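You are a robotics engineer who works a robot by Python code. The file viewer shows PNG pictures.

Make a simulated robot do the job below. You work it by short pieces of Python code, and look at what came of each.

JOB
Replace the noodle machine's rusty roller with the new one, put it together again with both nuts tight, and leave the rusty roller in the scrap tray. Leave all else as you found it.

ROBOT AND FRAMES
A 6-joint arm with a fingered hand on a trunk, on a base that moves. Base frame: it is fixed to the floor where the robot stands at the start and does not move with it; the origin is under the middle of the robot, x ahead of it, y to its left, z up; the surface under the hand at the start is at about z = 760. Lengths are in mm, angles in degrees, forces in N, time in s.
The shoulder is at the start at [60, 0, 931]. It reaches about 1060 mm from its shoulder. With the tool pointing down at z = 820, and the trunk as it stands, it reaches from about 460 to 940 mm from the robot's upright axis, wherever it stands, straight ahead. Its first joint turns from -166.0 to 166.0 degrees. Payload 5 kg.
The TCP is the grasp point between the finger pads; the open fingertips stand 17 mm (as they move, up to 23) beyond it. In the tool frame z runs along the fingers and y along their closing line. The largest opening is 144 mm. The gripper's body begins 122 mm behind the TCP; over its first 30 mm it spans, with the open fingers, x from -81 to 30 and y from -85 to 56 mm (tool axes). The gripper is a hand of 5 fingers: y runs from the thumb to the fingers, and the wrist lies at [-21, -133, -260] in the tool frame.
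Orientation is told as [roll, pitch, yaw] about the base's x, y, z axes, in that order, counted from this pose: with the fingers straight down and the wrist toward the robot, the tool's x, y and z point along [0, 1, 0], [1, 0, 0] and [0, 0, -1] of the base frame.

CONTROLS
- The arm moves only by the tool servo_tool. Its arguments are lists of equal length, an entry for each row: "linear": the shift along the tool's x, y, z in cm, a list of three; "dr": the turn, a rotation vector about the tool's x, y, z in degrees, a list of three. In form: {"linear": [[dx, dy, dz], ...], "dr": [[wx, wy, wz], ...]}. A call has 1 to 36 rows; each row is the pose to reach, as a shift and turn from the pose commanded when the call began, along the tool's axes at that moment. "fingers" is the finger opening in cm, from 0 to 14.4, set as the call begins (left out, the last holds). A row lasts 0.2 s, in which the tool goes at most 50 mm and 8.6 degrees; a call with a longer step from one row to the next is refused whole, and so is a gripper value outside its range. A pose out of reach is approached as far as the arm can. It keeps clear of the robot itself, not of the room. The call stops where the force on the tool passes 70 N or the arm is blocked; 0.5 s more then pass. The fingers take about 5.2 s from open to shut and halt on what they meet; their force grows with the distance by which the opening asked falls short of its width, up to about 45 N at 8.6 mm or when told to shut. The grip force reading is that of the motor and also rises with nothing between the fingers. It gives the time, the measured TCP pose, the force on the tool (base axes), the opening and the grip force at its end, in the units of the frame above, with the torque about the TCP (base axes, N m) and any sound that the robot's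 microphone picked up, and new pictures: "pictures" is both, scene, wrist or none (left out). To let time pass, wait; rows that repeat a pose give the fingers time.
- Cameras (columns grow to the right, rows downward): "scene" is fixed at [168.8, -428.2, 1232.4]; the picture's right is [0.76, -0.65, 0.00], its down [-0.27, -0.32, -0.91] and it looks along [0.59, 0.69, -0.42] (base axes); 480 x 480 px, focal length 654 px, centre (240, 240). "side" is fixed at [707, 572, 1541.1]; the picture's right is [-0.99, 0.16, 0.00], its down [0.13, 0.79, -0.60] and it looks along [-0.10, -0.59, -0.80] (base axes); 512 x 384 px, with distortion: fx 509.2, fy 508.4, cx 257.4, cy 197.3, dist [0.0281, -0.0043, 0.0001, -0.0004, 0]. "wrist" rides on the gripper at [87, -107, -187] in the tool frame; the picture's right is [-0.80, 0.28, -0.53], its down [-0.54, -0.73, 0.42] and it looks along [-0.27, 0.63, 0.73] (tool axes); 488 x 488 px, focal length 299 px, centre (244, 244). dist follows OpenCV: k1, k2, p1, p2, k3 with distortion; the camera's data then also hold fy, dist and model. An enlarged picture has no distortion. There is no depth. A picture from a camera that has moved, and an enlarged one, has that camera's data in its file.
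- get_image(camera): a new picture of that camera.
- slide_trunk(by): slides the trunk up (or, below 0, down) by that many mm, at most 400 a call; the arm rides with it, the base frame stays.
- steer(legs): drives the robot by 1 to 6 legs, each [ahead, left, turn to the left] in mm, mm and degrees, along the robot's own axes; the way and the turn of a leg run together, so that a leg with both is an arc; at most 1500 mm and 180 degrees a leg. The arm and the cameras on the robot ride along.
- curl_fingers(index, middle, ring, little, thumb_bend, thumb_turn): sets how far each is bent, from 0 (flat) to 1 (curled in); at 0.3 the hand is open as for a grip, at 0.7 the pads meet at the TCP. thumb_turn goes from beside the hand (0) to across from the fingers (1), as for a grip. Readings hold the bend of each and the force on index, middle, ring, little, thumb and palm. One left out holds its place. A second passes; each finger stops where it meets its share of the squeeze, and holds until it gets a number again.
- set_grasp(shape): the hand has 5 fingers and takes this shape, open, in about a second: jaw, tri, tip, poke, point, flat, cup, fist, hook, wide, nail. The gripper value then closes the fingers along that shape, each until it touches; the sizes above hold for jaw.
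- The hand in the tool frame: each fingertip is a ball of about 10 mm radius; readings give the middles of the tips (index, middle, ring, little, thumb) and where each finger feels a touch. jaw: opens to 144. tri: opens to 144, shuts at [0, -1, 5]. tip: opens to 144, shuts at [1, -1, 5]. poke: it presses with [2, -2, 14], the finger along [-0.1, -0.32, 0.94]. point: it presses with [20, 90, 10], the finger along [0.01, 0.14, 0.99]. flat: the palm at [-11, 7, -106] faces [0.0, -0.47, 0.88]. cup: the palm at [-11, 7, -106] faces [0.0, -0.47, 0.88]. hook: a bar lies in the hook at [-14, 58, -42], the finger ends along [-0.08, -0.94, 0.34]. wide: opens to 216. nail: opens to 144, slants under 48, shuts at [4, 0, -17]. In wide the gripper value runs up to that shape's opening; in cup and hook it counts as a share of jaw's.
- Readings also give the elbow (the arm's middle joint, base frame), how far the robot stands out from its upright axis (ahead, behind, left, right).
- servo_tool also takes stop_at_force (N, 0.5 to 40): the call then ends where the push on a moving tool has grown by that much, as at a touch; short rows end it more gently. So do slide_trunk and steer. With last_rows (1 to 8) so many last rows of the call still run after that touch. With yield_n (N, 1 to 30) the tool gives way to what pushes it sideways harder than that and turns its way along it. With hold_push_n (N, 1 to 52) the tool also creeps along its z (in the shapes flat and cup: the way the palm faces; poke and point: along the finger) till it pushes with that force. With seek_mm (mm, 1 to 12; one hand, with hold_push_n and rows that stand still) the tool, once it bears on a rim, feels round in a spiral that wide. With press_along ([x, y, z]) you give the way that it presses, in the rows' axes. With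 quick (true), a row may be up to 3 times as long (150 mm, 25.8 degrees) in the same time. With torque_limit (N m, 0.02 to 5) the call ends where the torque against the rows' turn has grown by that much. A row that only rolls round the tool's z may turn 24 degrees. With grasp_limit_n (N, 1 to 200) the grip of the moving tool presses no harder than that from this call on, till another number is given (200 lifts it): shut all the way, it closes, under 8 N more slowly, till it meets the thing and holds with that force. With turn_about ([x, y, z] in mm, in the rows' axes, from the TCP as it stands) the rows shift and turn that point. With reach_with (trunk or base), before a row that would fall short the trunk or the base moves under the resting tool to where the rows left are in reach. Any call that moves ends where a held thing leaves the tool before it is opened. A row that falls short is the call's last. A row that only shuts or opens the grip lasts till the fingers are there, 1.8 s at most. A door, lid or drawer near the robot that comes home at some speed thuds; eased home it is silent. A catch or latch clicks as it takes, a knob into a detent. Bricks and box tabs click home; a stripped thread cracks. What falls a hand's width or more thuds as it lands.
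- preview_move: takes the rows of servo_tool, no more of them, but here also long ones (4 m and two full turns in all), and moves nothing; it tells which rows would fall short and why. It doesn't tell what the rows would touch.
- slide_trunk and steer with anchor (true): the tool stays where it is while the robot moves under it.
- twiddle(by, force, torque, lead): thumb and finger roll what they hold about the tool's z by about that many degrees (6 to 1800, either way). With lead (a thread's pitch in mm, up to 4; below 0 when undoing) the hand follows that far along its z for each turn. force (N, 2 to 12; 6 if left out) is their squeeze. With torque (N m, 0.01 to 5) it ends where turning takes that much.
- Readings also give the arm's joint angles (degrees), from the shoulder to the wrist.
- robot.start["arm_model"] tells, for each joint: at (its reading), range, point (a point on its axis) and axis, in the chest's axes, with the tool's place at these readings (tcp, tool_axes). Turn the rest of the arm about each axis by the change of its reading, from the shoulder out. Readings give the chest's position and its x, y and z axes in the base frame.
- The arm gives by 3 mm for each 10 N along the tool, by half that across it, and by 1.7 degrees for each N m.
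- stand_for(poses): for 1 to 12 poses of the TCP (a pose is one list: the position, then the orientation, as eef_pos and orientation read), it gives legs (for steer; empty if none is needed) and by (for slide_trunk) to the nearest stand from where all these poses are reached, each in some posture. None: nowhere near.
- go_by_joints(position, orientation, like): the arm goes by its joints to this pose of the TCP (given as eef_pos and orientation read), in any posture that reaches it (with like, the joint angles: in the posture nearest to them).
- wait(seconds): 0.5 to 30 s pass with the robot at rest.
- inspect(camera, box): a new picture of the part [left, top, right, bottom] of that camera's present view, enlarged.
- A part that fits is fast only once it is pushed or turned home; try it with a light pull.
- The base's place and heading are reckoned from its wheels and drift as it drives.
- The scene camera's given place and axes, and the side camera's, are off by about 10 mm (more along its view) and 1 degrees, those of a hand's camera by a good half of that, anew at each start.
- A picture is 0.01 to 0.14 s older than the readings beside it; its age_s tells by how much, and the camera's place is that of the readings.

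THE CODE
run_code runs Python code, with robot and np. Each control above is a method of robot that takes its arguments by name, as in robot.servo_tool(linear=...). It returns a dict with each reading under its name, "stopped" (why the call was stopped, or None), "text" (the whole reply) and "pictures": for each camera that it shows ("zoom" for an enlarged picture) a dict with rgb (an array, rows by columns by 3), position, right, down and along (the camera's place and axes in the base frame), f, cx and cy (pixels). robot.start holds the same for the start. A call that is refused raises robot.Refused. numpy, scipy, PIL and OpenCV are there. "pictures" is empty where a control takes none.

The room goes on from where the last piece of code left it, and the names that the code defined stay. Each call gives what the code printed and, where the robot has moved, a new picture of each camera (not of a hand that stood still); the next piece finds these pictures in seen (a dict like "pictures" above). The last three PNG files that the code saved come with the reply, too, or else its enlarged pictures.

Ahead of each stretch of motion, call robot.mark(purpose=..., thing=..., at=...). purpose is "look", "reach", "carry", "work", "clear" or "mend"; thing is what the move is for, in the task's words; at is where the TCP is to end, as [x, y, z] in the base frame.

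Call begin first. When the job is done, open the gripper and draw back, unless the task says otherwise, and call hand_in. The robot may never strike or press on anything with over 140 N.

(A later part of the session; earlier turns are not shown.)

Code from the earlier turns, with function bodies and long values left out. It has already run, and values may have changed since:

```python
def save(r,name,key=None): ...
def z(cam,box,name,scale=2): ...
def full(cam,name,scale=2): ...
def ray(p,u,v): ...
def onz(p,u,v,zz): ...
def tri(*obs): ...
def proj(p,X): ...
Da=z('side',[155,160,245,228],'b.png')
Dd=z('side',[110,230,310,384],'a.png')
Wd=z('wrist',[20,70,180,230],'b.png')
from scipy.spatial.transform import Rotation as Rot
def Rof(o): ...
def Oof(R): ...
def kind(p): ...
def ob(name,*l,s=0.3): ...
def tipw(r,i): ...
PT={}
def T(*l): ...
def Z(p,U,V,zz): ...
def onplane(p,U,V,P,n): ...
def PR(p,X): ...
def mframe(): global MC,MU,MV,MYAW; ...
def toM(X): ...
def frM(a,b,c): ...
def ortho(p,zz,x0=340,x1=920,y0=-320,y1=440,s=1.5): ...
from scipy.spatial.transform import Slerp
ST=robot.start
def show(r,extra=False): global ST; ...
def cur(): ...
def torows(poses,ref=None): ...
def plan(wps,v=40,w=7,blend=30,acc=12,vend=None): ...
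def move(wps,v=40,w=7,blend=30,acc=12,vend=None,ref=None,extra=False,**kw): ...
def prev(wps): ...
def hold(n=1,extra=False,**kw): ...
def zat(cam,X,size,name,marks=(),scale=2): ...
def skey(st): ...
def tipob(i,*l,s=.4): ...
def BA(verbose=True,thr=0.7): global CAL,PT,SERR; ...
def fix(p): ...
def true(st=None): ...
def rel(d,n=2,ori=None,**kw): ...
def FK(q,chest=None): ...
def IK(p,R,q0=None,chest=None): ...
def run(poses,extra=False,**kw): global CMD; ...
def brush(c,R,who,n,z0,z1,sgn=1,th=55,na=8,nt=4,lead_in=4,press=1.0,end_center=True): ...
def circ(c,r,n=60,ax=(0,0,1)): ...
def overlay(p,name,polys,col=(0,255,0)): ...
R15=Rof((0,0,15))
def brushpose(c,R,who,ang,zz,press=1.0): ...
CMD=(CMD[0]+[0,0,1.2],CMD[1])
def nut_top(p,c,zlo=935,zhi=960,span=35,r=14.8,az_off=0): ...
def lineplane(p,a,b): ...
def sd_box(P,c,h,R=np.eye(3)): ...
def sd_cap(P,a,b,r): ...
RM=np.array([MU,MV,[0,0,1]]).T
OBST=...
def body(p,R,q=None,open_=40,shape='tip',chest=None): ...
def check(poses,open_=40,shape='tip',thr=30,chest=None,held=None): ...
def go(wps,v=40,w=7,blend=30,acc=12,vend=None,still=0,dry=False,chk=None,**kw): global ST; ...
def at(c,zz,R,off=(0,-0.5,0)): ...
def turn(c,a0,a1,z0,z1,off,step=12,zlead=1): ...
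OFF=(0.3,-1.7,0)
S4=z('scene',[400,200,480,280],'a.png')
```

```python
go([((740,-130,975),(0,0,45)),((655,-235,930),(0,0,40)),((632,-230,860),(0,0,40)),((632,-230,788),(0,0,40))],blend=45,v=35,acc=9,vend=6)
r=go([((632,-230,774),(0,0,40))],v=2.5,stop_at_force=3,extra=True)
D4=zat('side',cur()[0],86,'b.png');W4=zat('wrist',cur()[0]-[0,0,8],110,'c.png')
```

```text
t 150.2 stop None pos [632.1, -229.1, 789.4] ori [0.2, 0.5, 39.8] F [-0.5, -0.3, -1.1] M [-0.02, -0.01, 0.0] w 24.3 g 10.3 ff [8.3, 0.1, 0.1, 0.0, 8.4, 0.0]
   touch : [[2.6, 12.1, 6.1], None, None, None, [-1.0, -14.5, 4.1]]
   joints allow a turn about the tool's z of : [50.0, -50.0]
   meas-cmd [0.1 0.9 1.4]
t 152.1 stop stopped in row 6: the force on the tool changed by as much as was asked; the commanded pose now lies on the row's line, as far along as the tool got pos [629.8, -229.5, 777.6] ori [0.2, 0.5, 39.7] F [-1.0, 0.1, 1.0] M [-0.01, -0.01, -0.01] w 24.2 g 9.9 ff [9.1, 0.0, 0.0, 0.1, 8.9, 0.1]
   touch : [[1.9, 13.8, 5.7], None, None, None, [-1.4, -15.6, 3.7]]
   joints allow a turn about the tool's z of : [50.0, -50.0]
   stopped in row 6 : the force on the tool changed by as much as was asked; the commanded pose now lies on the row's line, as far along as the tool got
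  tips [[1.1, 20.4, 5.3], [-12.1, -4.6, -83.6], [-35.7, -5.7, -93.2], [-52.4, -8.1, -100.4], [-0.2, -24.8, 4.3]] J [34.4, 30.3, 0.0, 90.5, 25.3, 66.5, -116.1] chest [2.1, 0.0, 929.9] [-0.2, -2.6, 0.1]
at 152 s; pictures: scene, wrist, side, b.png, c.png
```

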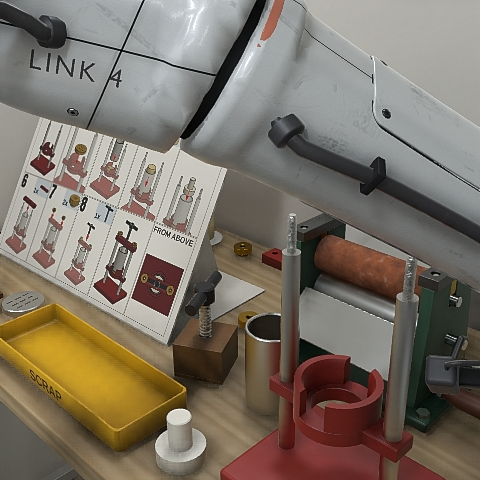

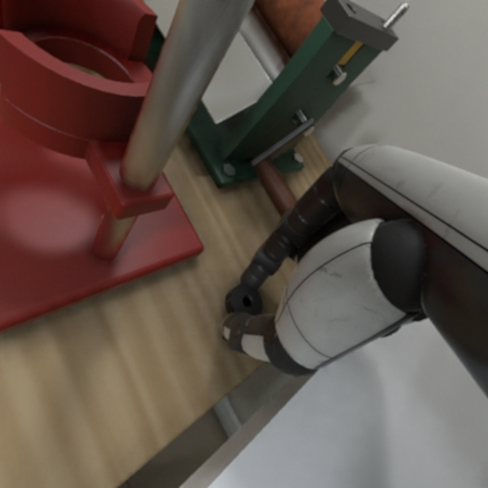

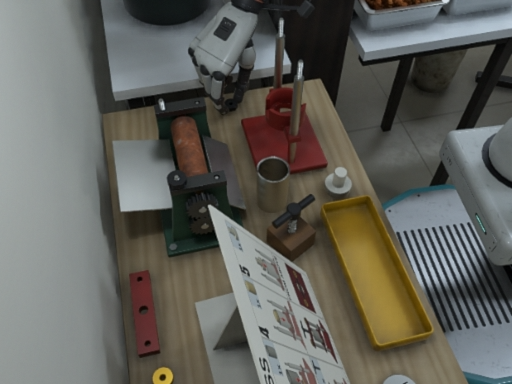

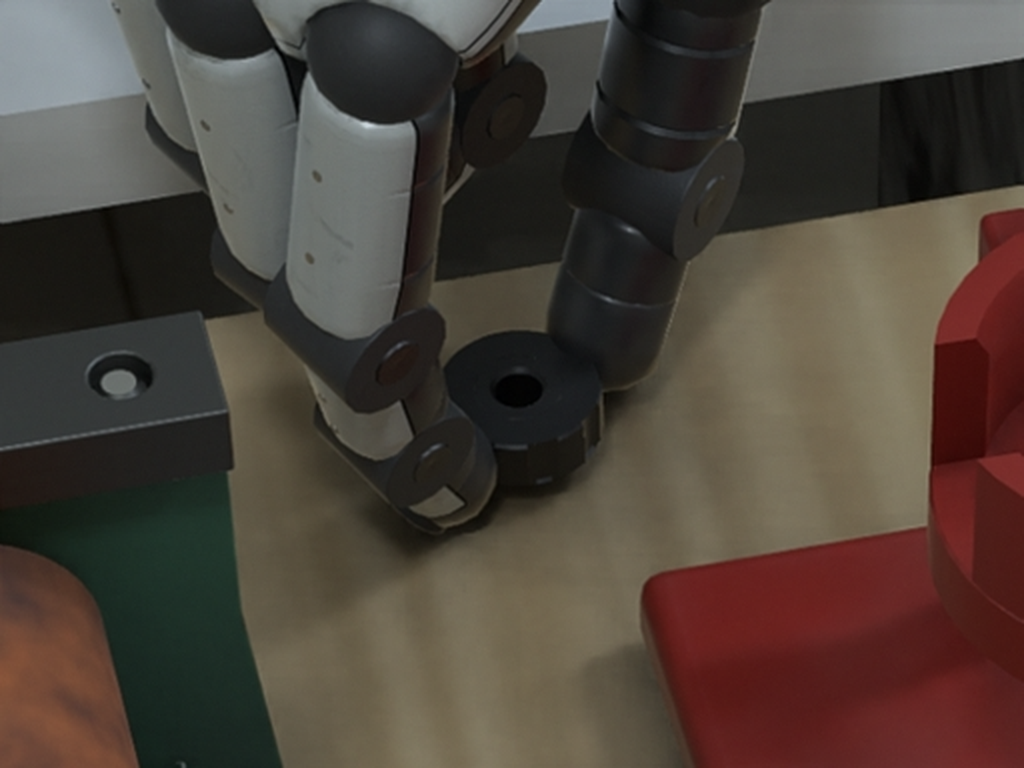

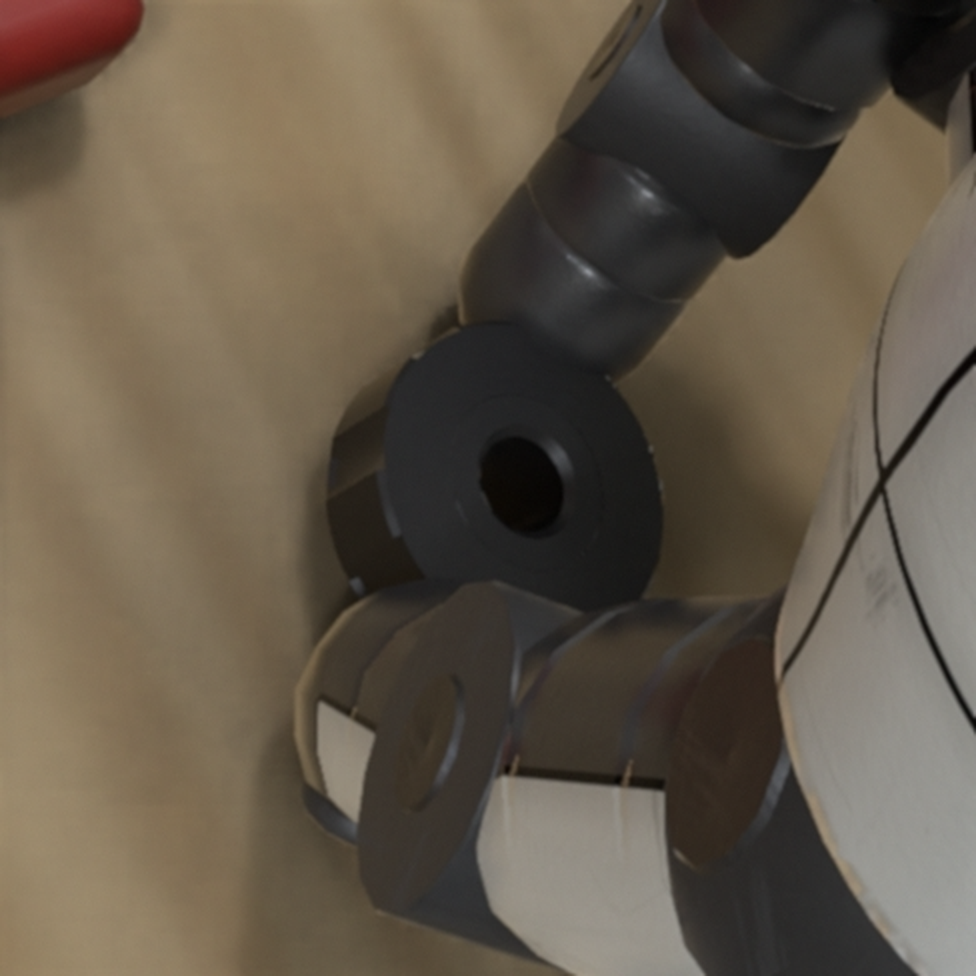

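```python
robot.mark(purpose='clear',thing='right nut',at=[632,-230,860])
run([CMD],fingers=4.0)
D7=zat('side',cur()[0],86,'a.png');W7=zat('wrist',cur()[0]-[0,0,8],110,'b.png');PARKR=cur()
Rm=Rof((0,0,-20));tg=at(PT['studL'],948,Rm,OFF)
robot.mark(purpose='reach',thing='left nut',at=tg.tolist())
wp=[((632,-230,870),(0,0,40)),((690,-190,985),(0,0,25)),((740,55,990),(0,0,-15)),(tg+[0,0,20],Rm),(tg,Rm)]
go(wp,dry=True,blend=50)
go(wp,blend=50,acc=10,vend=5,extra=True)
W8=zat('wrist',PT['studL'],130,'c.png',['studL','holeL']);D8=zat('side',PT['studL'],86,'d.png',[tipw(ST,0),tipw(ST,4)])
```

```text
t 153.6 stop None pos [630.0, -229.2, 777.9] ori [0.3, 0.3, 39.8] F [-0.9, 0.2, 0.2] M [0.01, 0.0, -0.02] w 41.6 g 0.0 ff [0.7, 0.0, 0.0, 0.0, 0.0, 0.0]
   mean force : [-0.2, -0.15, 0.75]
   touch : [[4.1, 35.5, 18.1], None, None, None, None]
   joints allow a turn about the tool's z of : [50.0, -50.0]
   meas-cmd [0.2 0.3 0.3]
17 rows ikerr 0.0 minJ3 76 q [-11.  20.  82. -40.  57.  28.] {'crank': (22, 'index', 0), 'table2': (28, 'thumb', 0), 'studL': (14, 'thumb', 16), 'cheekL': (10, 'thumb', 16)}
t 158.1 stop None pos [747.8, 83.3, 950.2] ori [0.1, -0.1, -19.6] F [-0.2, -0.1, -0.1] M [0.01, 0.05, -0.01] w 42.5 g 0.2 ff [0.0, 0.0, 0.0, 0.0, 0.0, 0.0]
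   joints allow a turn about the tool's z of : [70.0, -110.0]
  tips [[0.1, 30.0, 5.0], [-11.8, -5.1, -66.7], [-35.2, -9.7, -78.8], [-50.5, -12.2, -87.8], [-0.1, -31.5, 3.6]] J [-11.0, 19.1, 0.0, 82.1, -39.2, 56.3, 27.0] chest [1.3, 0.4, 930.6] [-0.2, -2.5, 0.1]
   meas-cmd [-0.8 -0.2  2.2]
c.png studL [491.6 490.8]
c.png holeL [ 434.7 1122.8]
d.png [776.1  73.3 945.3] [270.8 321.1]
d.png [718.1  93.8 946.5] [749.3 386.5]
at 158 s; pictures: scene, wrist, side, b.png, c.png, d.png
```

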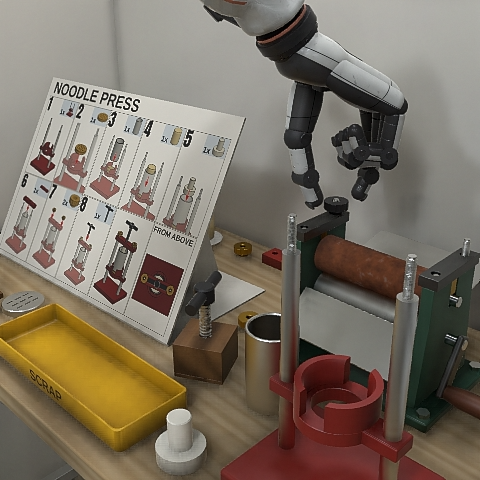

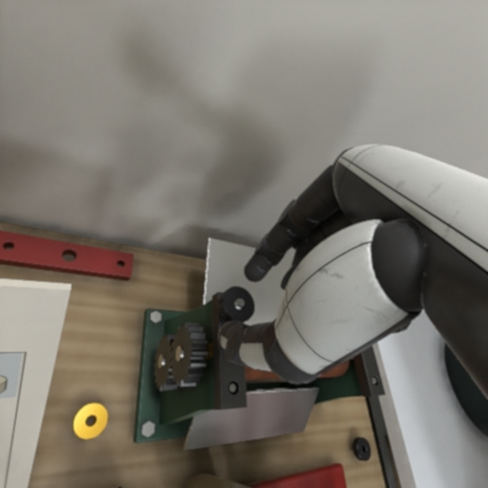

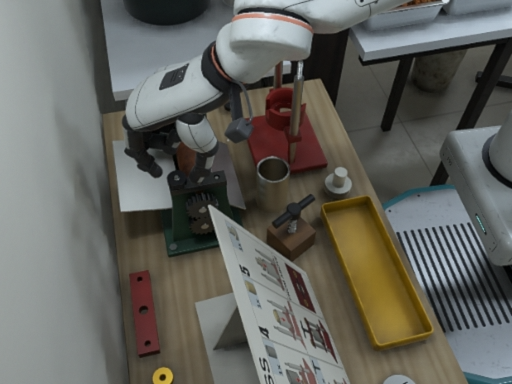

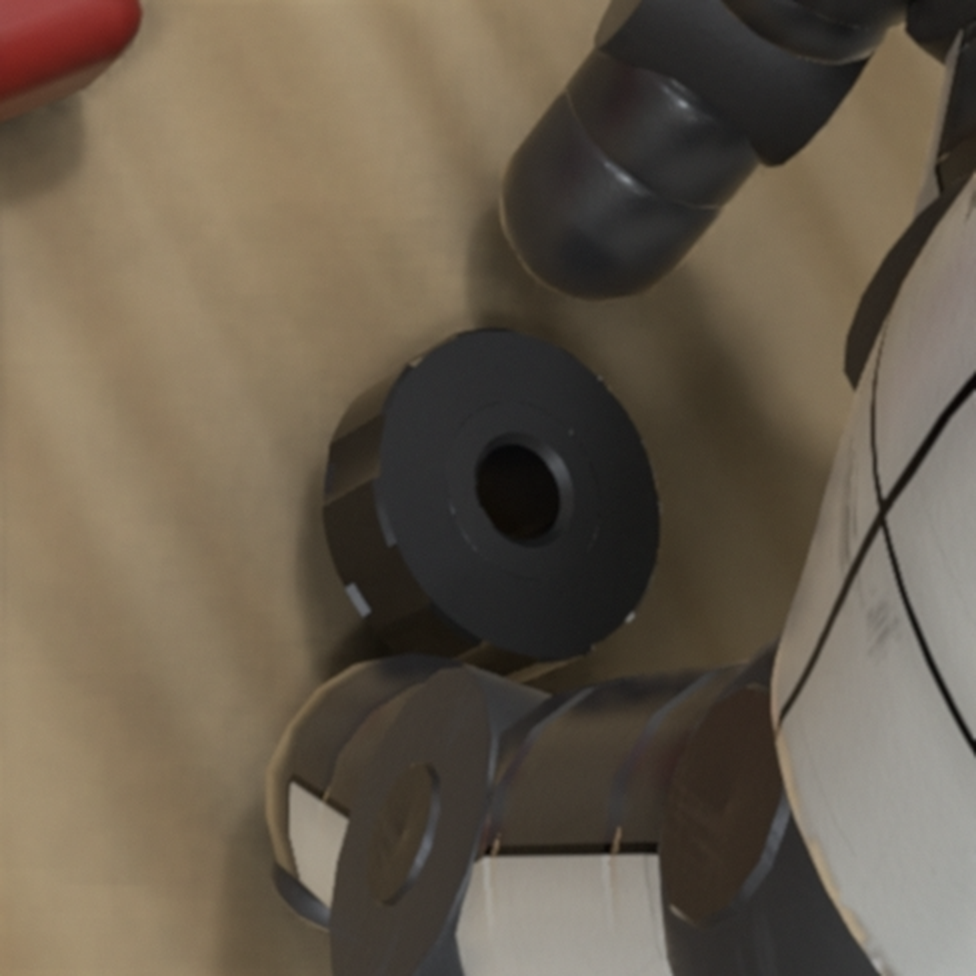

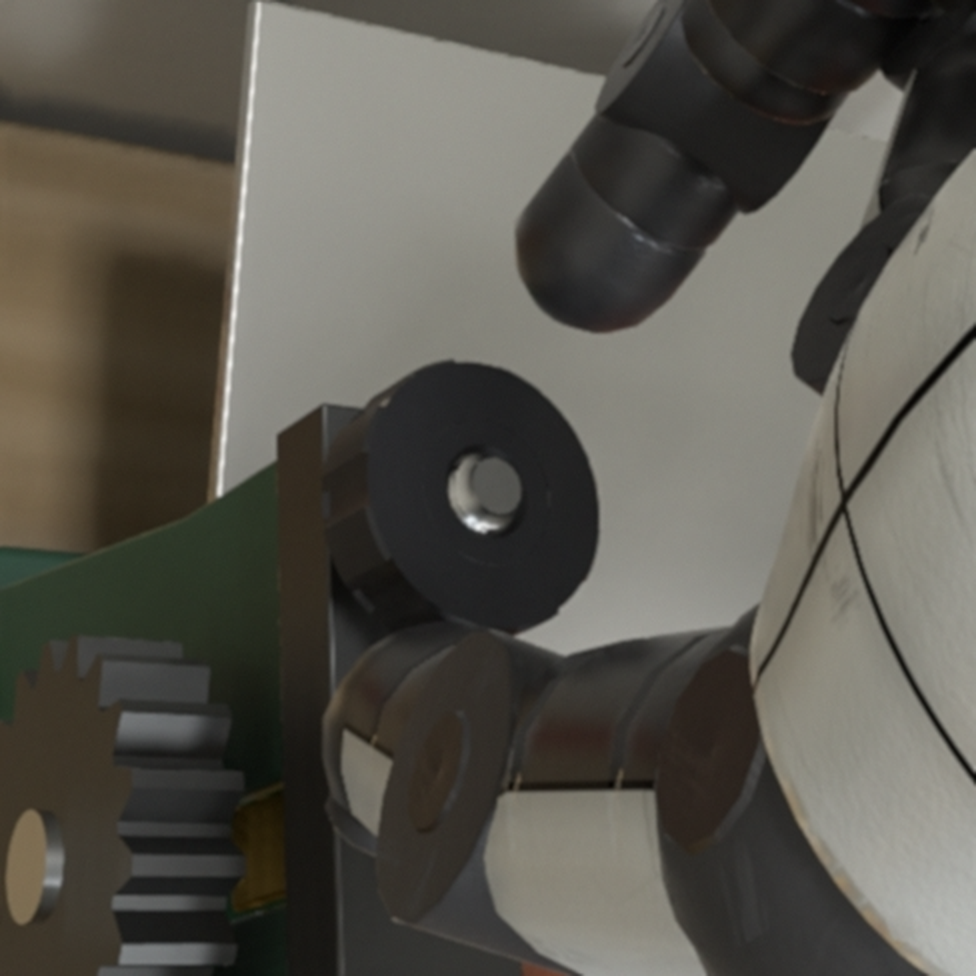

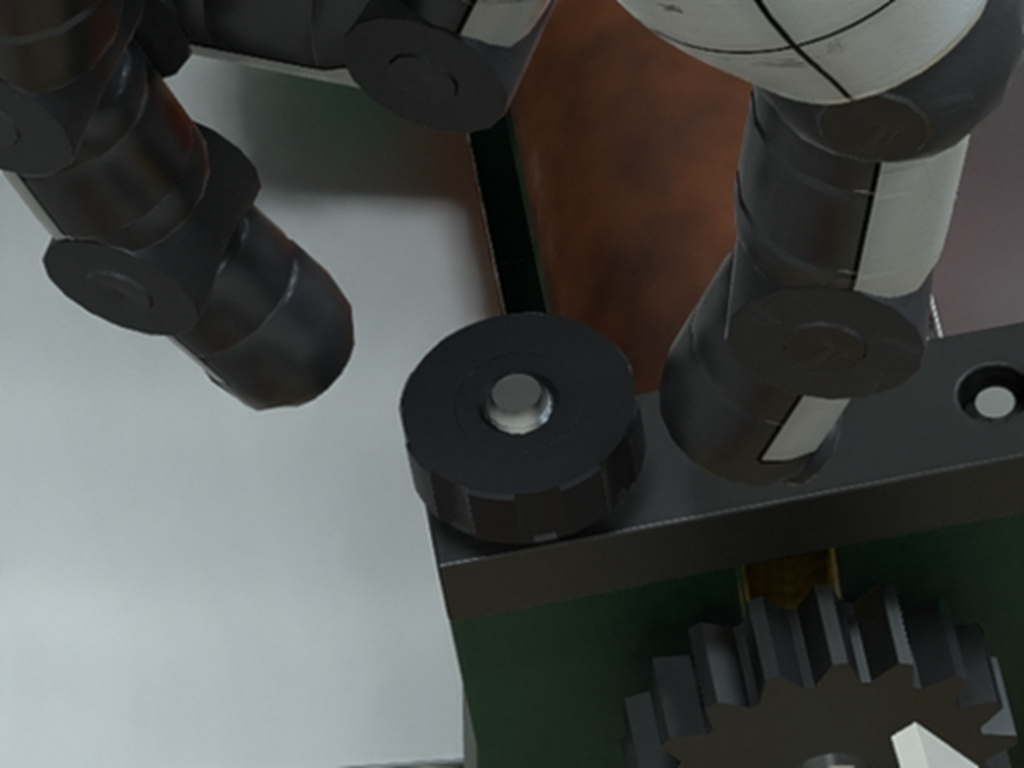

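```python
S8=zat('scene',PT['studL']+[0,0,5],80,'a.png',[tipw(ST,0),tipw(ST,4)])
W8b=z('wrist',[130,290,290,450],'b.png');W8b['st']=W8['st']
W8c=z('wrist',[0,230,220,450],'c.png');W8c['st']=W8['st']
print([(n,PR(W8b,PT[n]).round()) for n in ('holeL','pinL','cL1','cL2')],[(n,PR(W8c,PT[n]).round()) for n in ('bar1','bar2','bar3','foot','ynut1')])
```

```text
a.png [776.1  73.3 945.3] [750.2 433.1]
a.png [718.1  93.8 946.5] [208.2 505.3]
[('holeL', array([628., 595.])), ('pinL', array([620., 596.])), ('cL1', array([708., 716.])), ('cL2', array([555., 729.]))] [('bar1', array([539., 150.])), ('bar2', array([311., 115.])), ('bar3', array([44., 73.])), ('foot', array([227., 446.])), ('ynut1', array([404., 841.]))]
at 158 s; pictures: a.png, b.png, c.png
```

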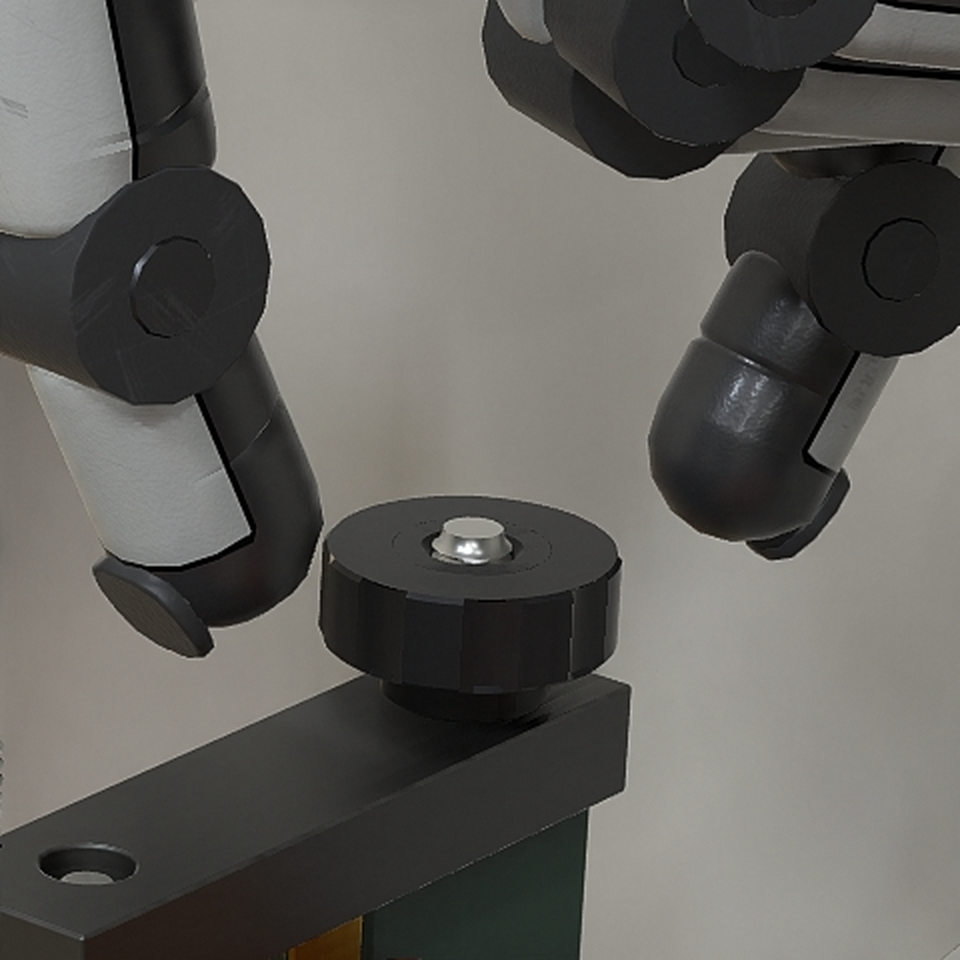

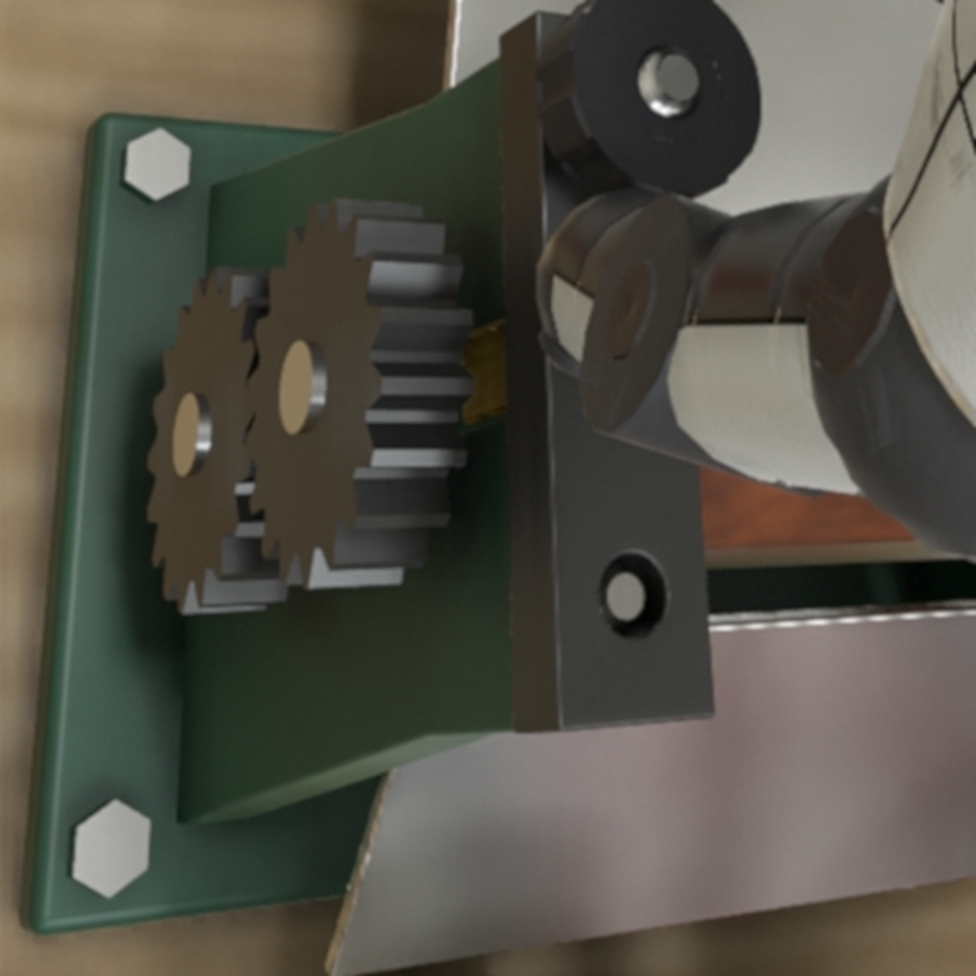

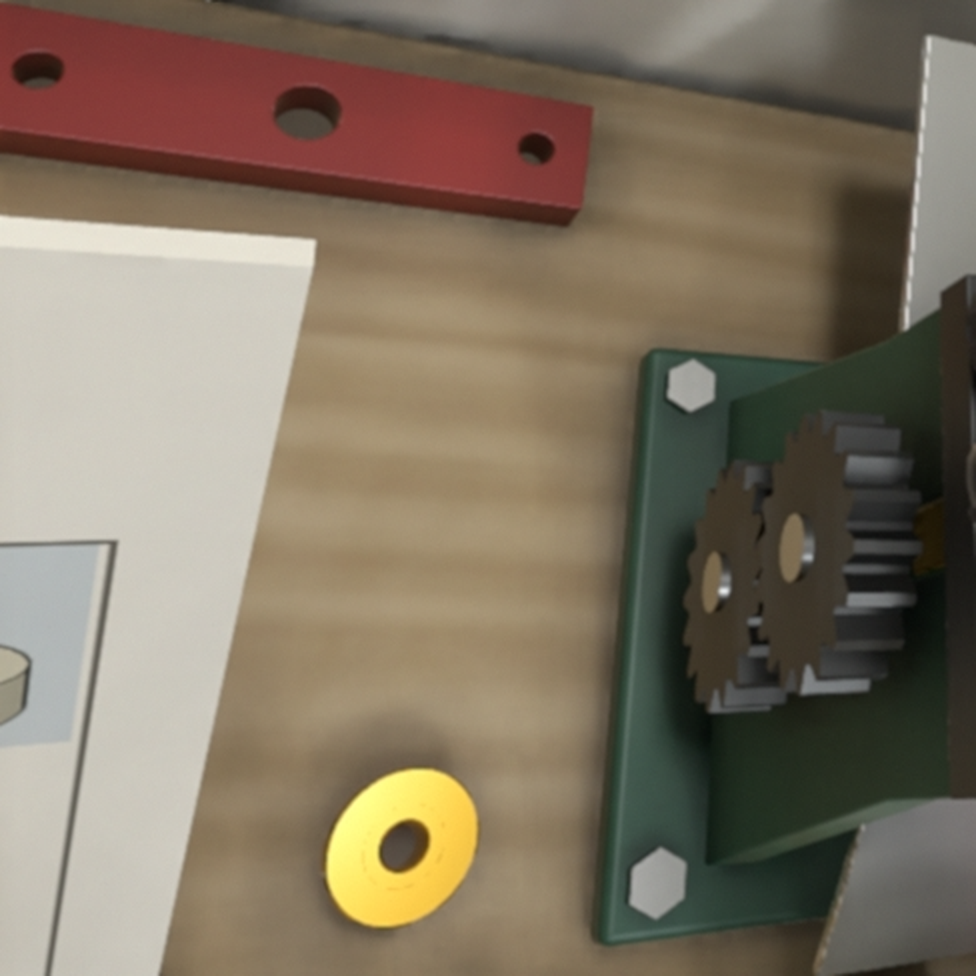

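```python
ob('studL',(W8,496,485));ob('holeL',(W8b,634,594));ob('pinL',(W8b,626,596));ob('cL1',(W8b,712,714));ob('cL2',(W8b,560,727))
ob('bar1',(W8c,536,148));ob('bar2',(W8c,308,112));ob('bar3',(W8c,38,70));ob('ynut1',(W8c,404,845))
ob('boltLN',(W8b,111,848),(Wd,486,909));ob('boltLF',(W8b,158,163),(Dd,327,84));ob('axleU',(W8b,296,387),(Da,542,568));ob('axleD',(W8b,186,435),(Da,566,749))
tipob(0,(W8,599,249),(D8,273,326),(S8,743,445));tipob(4,(D8,748,398),(S8,211,515),(W8,434,737))
BA();print(toM(PT['axleU']),toM(PT['axleD']))
p,R=true();print('stud in tool',R.T@(PT['studL']-p),'true-cmd',p-CMD[0])
print('nut R parked',T((W7,521,489),(D7,518,391)))
```

```text
[[-6.28 -4.83 27.36  0.15 -0.03  0.64]
 [-4.    0.83  4.28 -0.47  0.44 -0.57]
 [-2.87  6.62 -3.79  0.02 -0.41 -0.01]] rms 0.32858296266168674
[761.3 -85.6 985.7] [ 0.22  0.21  0.57  0.09 -0.02  0.04]
[762.8 -83.4 945.1] [-0.82 -0.18  0.05 -0.01  0.02  0.02]
[761.2 -84.4 940.8] [ 0.28 -0.14  0.24  0.   -0.01 -0.01]
[747.8  83.3 950.2] [-0.08 -0.03 -0.78 -0.08 -0.03 -0.07]
res i0 1 [1.25 0.66]
res t0 1 [1.13 1.54]
res t0 0 [-2.33 -2.03]
res t1 1 [ 0.18 -0.84]
res m1 1 [-0.03  1.42]
studL [747.17  84.33 939.75]
studR [761.66 -84.45 939.73]
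holeL [687.58  79.19 921.79]
holeR [702.13 -89.83 921.77]
foot [745.7  208.53 762.77]
[ -0.19 113.54 881.59] [ -0.39 113.83 835.72]
stud in tool [ 0.8  -0.9   9.67] true-cmd [-0.93 -0.27  1.42]
nut R parked (array([ 629.5, -230.9,  775.6]), [0.2, 0.2])
at 158 s; pictures: none, as the robot has not moved
```

```python
CMD=true()
go([(at(PT['studL'],940.3,Rm,OFF),Rm)],v=4,acc=3,fingers=3.6)
run([CMD],fingers=0,grasp_limit_n=25,extra=True)
robot.mark(purpose='work',thing='left nut',at=[748,84,942])
a0=-20
for a1 in (-14,-8,0,15):
    r=run(turn(PT['studL'],a0,a1,940.3,940.3,OFF,step=6),extra=True);a0=a1
S9=zat('scene',PT['studL']+[0,0,5],80,'a.png');D9=zat('side',PT['studL'],86,'b.png')
```

```text
t 159.3 stop None pos [749.6, 84.1, 940.0] ori [0.0, 0.0, -20.1] F [1.3, 0.6, -0.1] M [0.0, -0.01, 0.03] w 34.4 g 0.1 ff [0.0, 0.1, 0.0, 0.0, 0.0, 0.1]
   joints allow a turn about the tool's z of : [70.0, -110.0]
   meas-cmd [ 0.9  0.6 -0.3]
t 160.8 stop None pos [748.0, 83.8, 941.8] ori [0.0, 0.0, -20.1] F [-1.0, 1.2, 0.4] M [-0.01, 0.05, 0.01] w 20.3 g 24.9 ff [23.7, 0.0, 0.0, 0.0, 24.4, 0.0]
   mean force : [0.29, 0.14, 0.06]
   touch : [[-0.2, 12.4, 6.2], None, None, None, [-0.1, -15.2, 3.7]]
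   joints allow a turn about the tool's z of : [70.0, -110.0]
  tips [[1.4, 19.2, 6.5], [-12.4, -5.5, -76.4], [-35.3, -10.2, -86.8], [-51.0, -10.0, -94.8], [-0.6, -23.1, 4.2]] J [-11.1, 19.5, 0.0, 82.9, -39.7, 55.3, 28.6] chest [1.3, 0.4, 930.6] [-0.2, -2.6, 0.1]
   meas-cmd [-0.7  0.3  1.5]
t 161.7 stop None pos [748.2, 83.9, 941.8] ori [0.2, 0.0, -14.1] F [-1.3, -0.7, 0.3] M [0.01, 0.01, -0.06] w 20.1 g 25.0 ff [23.0, 0.0, 0.0, 0.0, 24.3, 0.0]
   touch : [[0.3, 12.2, 6.1], None, None, None, [0.1, -15.5, 3.7]]
   joints allow a turn about the tool's z of : [80.0, -100.0]
  tips [[1.4, 19.2, 6.5], [-12.1, -4.8, -83.8], [-36.1, -7.3, -93.3], [-53.1, -7.1, -100.2], [-0.6, -24.5, 4.0]] J [-9.7, 18.8, 0.0, 83.8, -33.7, 51.8, 20.5] chest [1.1, 0.3, 930.6] [-0.3, -2.6, 0.1]
   meas-cmd [-0.5  0.3  1.5]
t 162.6 stop None pos [748.4, 83.9, 942.0] ori [0.1, 0.0, -7.8] F [-2.5, -0.6, -0.4] M [0.01, 0.07, 0.02] w 20.1 g 25.0 ff [22.2, 0.1, 0.0, 0.1, 24.5, 0.1]
   touch : [[1.5, 12.0, 6.1], None, None, None, [-0.4, -15.4, 3.6]]
   joints allow a turn about the tool's z of : [80.0, -100.0]
  tips [[1.4, 19.2, 6.5], [-12.1, -4.8, -83.8], [-36.1, -5.8, -92.6], [-53.1, -7.1, -100.2], [-0.6, -24.5, 4.0]] J [-8.3, 18.4, 0.0, 84.4, -27.3, 49.0, 11.2] chest [1.2, 0.3, 930.5] [-0.2, -2.5, 0.1]
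   meas-cmd [-0.4  0.1  1.7]
t 163.8 stop None pos [748.4, 84.2, 942.1] ori [-0.2, 0.2, -0.3] F [0.4, 0.2, -0.7] M [-0.03, -0.02, -0.06] w 20.0 g 25.0 ff [23.8, 0.1, 0.0, 0.1, 23.3, 0.0]
   touch : [[1.1, 11.9, 6.2], None, None, None, [0.2, -15.1, 3.6]]
   joints allow a turn about the tool's z of : [90.0, -90.0]
  tips [[1.4, 19.2, 6.5], [-12.1, -4.8, -83.8], [-36.1, -5.8, -92.6], [-53.1, -7.1, -100.2], [-0.3, -23.1, 4.5]] J [-6.5, 18.3, 0.0, 84.4, -18.5, 47.3, -2.3] chest [1.5, 0.3, 930.6] [-0.2, -2.6, 0.1]
   meas-cmd [-0.5  0.2  1.8]
t 164.9 stop None pos [749.0, 85.5, 940.1] ori [0.1, 0.0, 14.8] F [1.1, -2.3, -0.5] M [-0.02, 0.0, -0.03] w 19.9 g 25.0 ff [24.1, 0.1, 0.0, 0.0, 23.9, 0.0]
   touch : [[0.4, 12.2, 6.1], None, None, None, [-0.1, -15.7, 4.0]]
   joints allow a turn about the tool's z of : [110.0, -70.0]
  tips [[1.4, 19.2, 6.5], [-12.1, -4.8, -83.8], [-36.1, -5.8, -92.6], [-53.1, -7.1, -100.2], [-0.3, -23.1, 4.5]] J [-3.0, 19.4, 0.0, 82.9, -2.0, 48.4, -30.1] chest [1.5, 0.1, 930.6] [-0.2, -2.6, 0.1]
   meas-cmd [ 0.1  1.  -0.2]
at 165 s; pictures: scene, wrist, side, a.png, b.png
```

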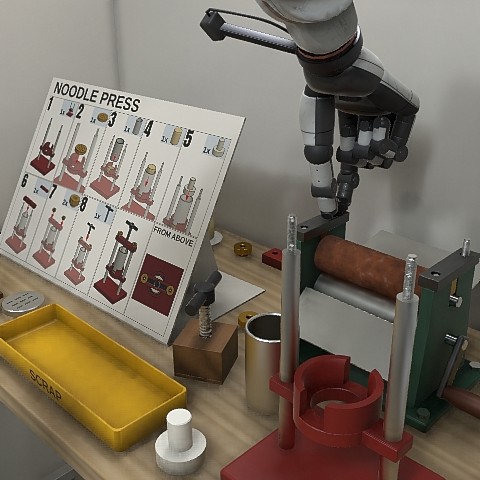

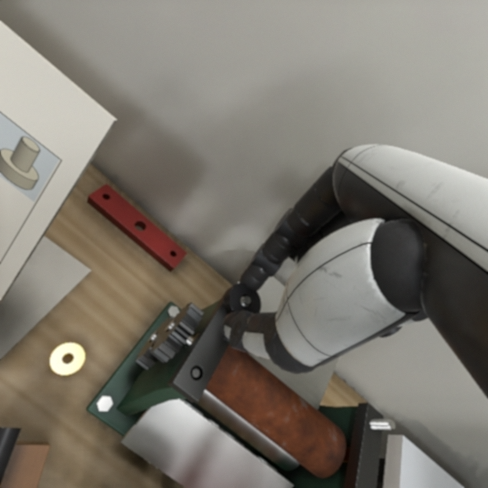

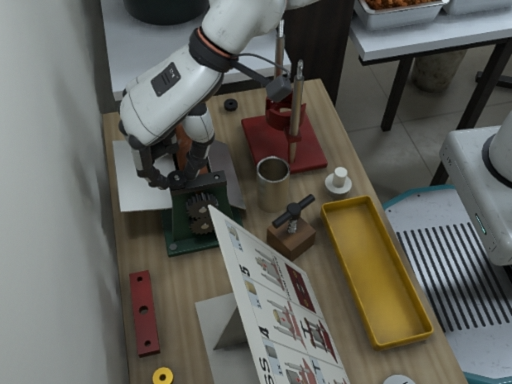

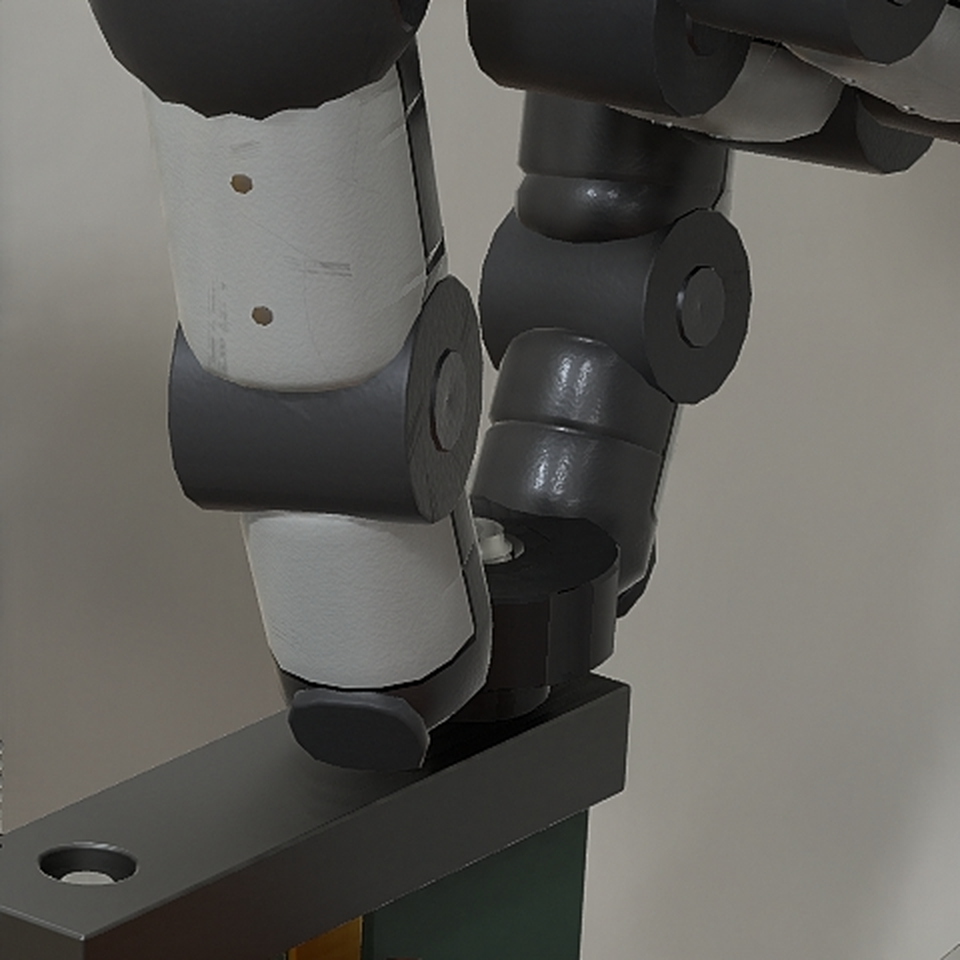

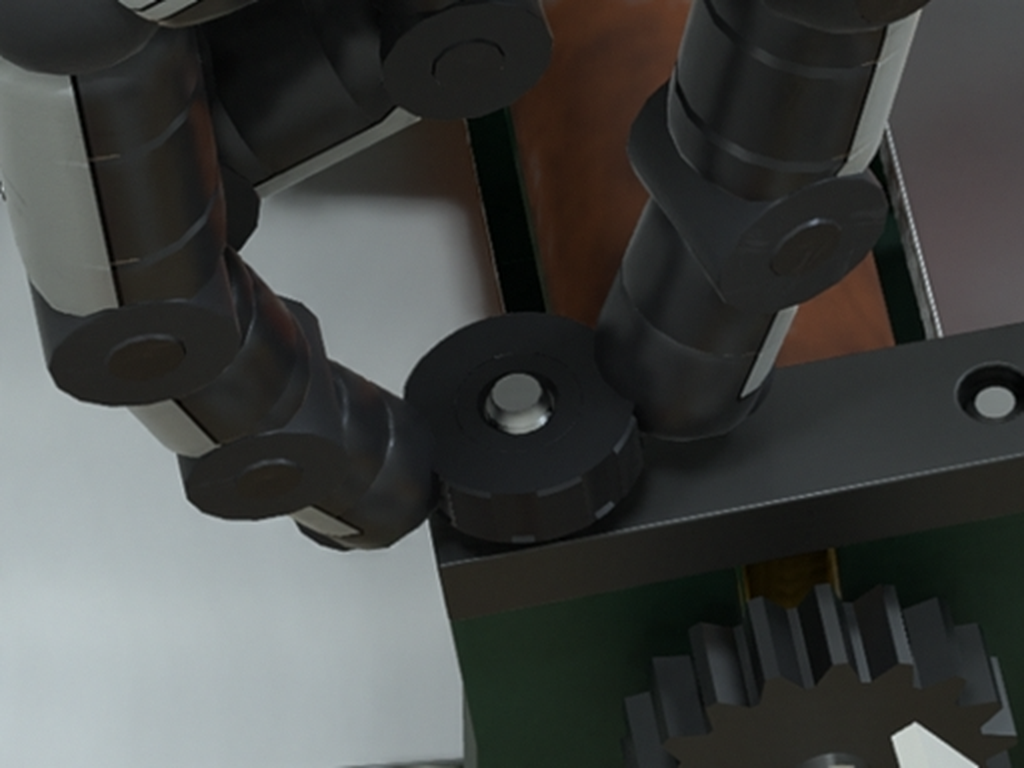

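```python
top0=nut_top(S8,PT['studL'])[0];print('tight top',top0)
top=top0+.1;who=-1;first=True
while top<top0+4.3:
    n=4 if top<top0+3.4 else 2
    zz=max(941.6,top+1.2)
    poses,who=brush(PT['studL'],R15,who,n,zz,max(941.8,top+1.2+.3*n),lead_in=3,press=5.5,na=6,nt=3,th=60)
    if first: run([CMD],fingers=4.0);first=False
    r=run(poses)
    S9=zat('scene',PT['studL']+[0,0,5],80,'a.png');t2,q=nut_top(S9,PT['studL'],az_off=-35,span=25);print(t2,q)
    d=t2-top;top=t2
    if r['stopped'] or not .3<d<2.2 or q<20: break
```

```text
tight top 937.5
t 167.1 stop None pos [749.4, 85.6, 939.7] ori [0.2, -0.2, 14.7] F [-0.5, -1.0, 0.0] M [0.02, -0.01, 0.0] w 40.2 g 0.1 ff [0.0, 0.0, 0.1, 0.1, 0.0, 0.1]
   mean force : [0.33, -0.58, -0.67]
   joints allow a turn about the tool's z of : [110.0, -70.0]
   meas-cmd [ 0.5  1.1 -0.6]
t 174.7 stop None pos [722.4, 96.3, 942.2] ori [0.0, -0.4, 15.1] F [3.4, 4.8, 1.0] M [0.03, -0.04, 0.11] w 39.5 g 0.1 ff [4.7, 0.0, 0.0, 0.0, 0.0, 0.0]
   touch : [[-5.5, 26.9, 6.4], None, None, None, None]
   joints allow a turn about the tool's z of : [110.0, -90.0]
   meas-cmd [-1.3  1.   0.4]
938.75 66.2
t 182.7 stop None pos [724.9, 97.5, 941.8] ori [0.0, -0.3, 15.2] F [3.1, 3.0, -0.8] M [0.01, 0.0, 0.1] w 41.1 g 0.1 ff [4.5, 0.0, 0.0, 0.0, 0.0, 0.0]
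   touch : [[-5.1, 25.9, 6.3], None, None, None, None]
   joints allow a turn about the tool's z of : [110.0, -90.0]
   meas-cmd [1.2 2.2 0. ]
939.95 66.6
t 190.3 stop None pos [723.4, 97.3, 942.9] ori [0.0, -0.3, 15.2] F [3.6, 4.8, 0.2] M [0.01, 0.0, 0.12] w 39.7 g 0.1 ff [4.7, 0.0, 0.0, 0.0, 0.0, 0.1]
   touch : [[-6.2, 27.4, 5.9], None, None, None, None]
   joints allow a turn about the tool's z of : [110.0, -90.0]
   meas-cmd [-0.3  2.   0.5]
941.25 65.7
t 194.6 stop None pos [724.8, 97.1, 943.2] ori [0.1, -0.2, 15.2] F [3.6, 2.4, -1.4] M [-0.01, -0.02, 0.08] w 42.3 g 0.1 ff [4.2, 0.0, 0.0, 0.0, 0.0, 0.1]
   touch : [[-6.0, 27.4, 6.0], None, None, None, None]
   joints allow a turn about the tool's z of : [110.0, -80.0]
   meas-cmd [1.1 1.8 0.1]
941.8 67.0
at 195 s; pictures: scene, wrist, side, a.png
```

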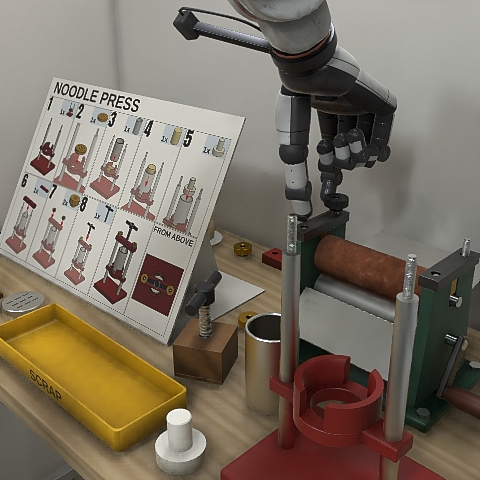

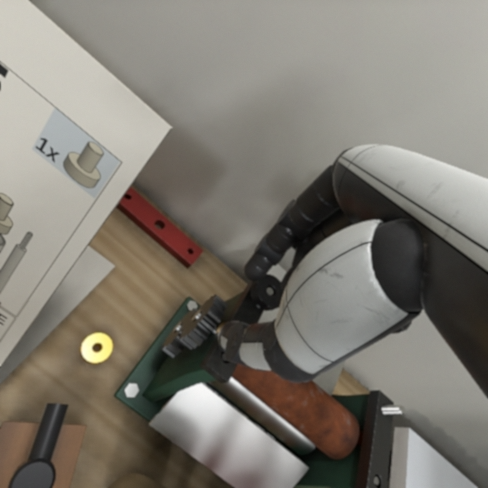

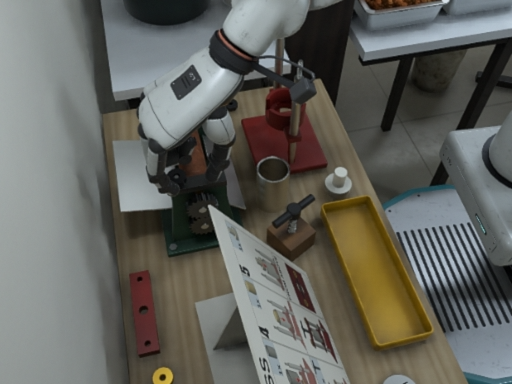

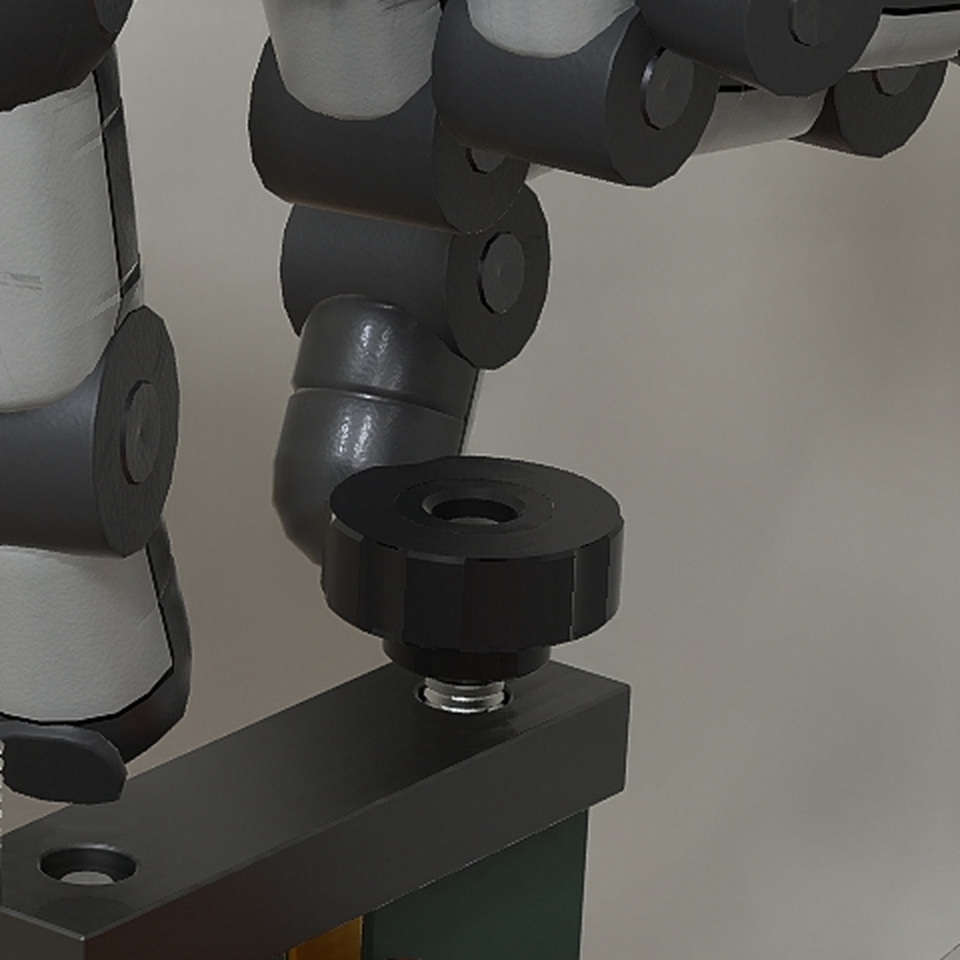

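```python
poses,who=brush(PT['studL'],R15,who,3,943,944,lead_in=3,press=5.5,na=6,nt=3,th=60)
R5=Rof((0,0,-10));tg=at(PT['studL'],944.6,R5,OFF)-[.3,.6,0]
sl=Slerp([0,1],Rot.from_matrix([R15,R5]));p=poses[-1][0]
poses+=[(p+(tg-p)*e,sl(f).as_matrix()) for e,f in ((.15,.05),(.4,.25),(.65,.5),(.85,.75),(.96,.93),(1,1))]
run(poses)
S9=zat('scene',PT['studL']+[0,0,5],80,'a.png');print(nut_top(S9,PT['studL']))
run([CMD],fingers=0,grasp_limit_n=10,extra=True)
cL=PT['studL']-[.3,.6,0]
r=run(turn(cL,-10,40,944.6,947.6,OFF,step=10,zlead=1.2),extra=True)
S9=zat('scene',PT['studL']+[0,0,5],80,'b.png');D9=zat('side',PT['studL'],86,'c.png')
```

```text
t 201.8 stop None pos [748.2, 82.5, 945.5] ori [0.2, 0.0, -10.4] F [-0.4, 0.0, -0.2] M [-0.03, 0.0, -0.01] w 37.9 g 0.2 ff [0.1, 0.0, 0.0, 0.0, 0.0, 0.0]
   joints allow a turn about the tool's z of : [80.0, -100.0]
   meas-cmd [-0.3 -0.6  0.9]
(942.5, 62.4)
t 203.3 stop None pos [748.1, 82.1, 945.1] ori [0.0, -0.1, -10.3] F [-0.1, -1.5, 0.1] M [0.0, 0.01, -0.01] w 22.7 g 9.9 ff [9.8, 0.0, 0.1, 0.1, 9.6, 0.0]
   mean force : [0.01, -0.28, 0.23]
   touch : [[0.9, 13.3, 6.3], None, None, None, [1.7, -15.4, 3.5]]
   joints allow a turn about the tool's z of : [80.0, -100.0]
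  tips [[0.3, 20.8, 5.1], [-11.9, -5.0, -76.6], [-35.4, -10.1, -86.4], [-51.4, -10.8, -95.5], [-0.1, -23.9, 3.6]] J [-8.7, 18.3, 0.0, 83.9, -29.6, 50.5, 14.2] chest [1.3, 0.3, 930.6] [-0.2, -2.6, 0.1]
   meas-cmd [-0.4 -1.   0.5]
t 205.0 stop None pos [747.9, 87.2, 947.8] ori [0.0, -0.2, 40.2] F [-3.0, 1.8, 0.1] M [0.02, -0.01, 0.01] w 22.3 g 9.9 ff [9.3, 0.1, 0.0, 0.0, 9.5, 0.0]
   touch : [[1.6, 13.0, 4.8], None, None, None, [-2.3, -15.0, 5.2]]
   joints allow a turn about the tool's z of : [130.0, -50.0]
  tips [[1.5, 20.7, 5.3], [-12.1, -2.3, -82.7], [-34.7, -6.4, -93.3], [-51.8, -8.0, -100.0], [-1.1, -23.9, 4.3]] J [1.6, 25.3, 0.0, 73.6, 11.8, 64.9, -70.9] chest [1.2, 0.4, 930.6] [-0.3, -2.5, 0.1]
   meas-cmd [-0.5  2.6  0.2]
at 205 s; pictures: scene, wrist, side, a.png, b.png, c.png
```

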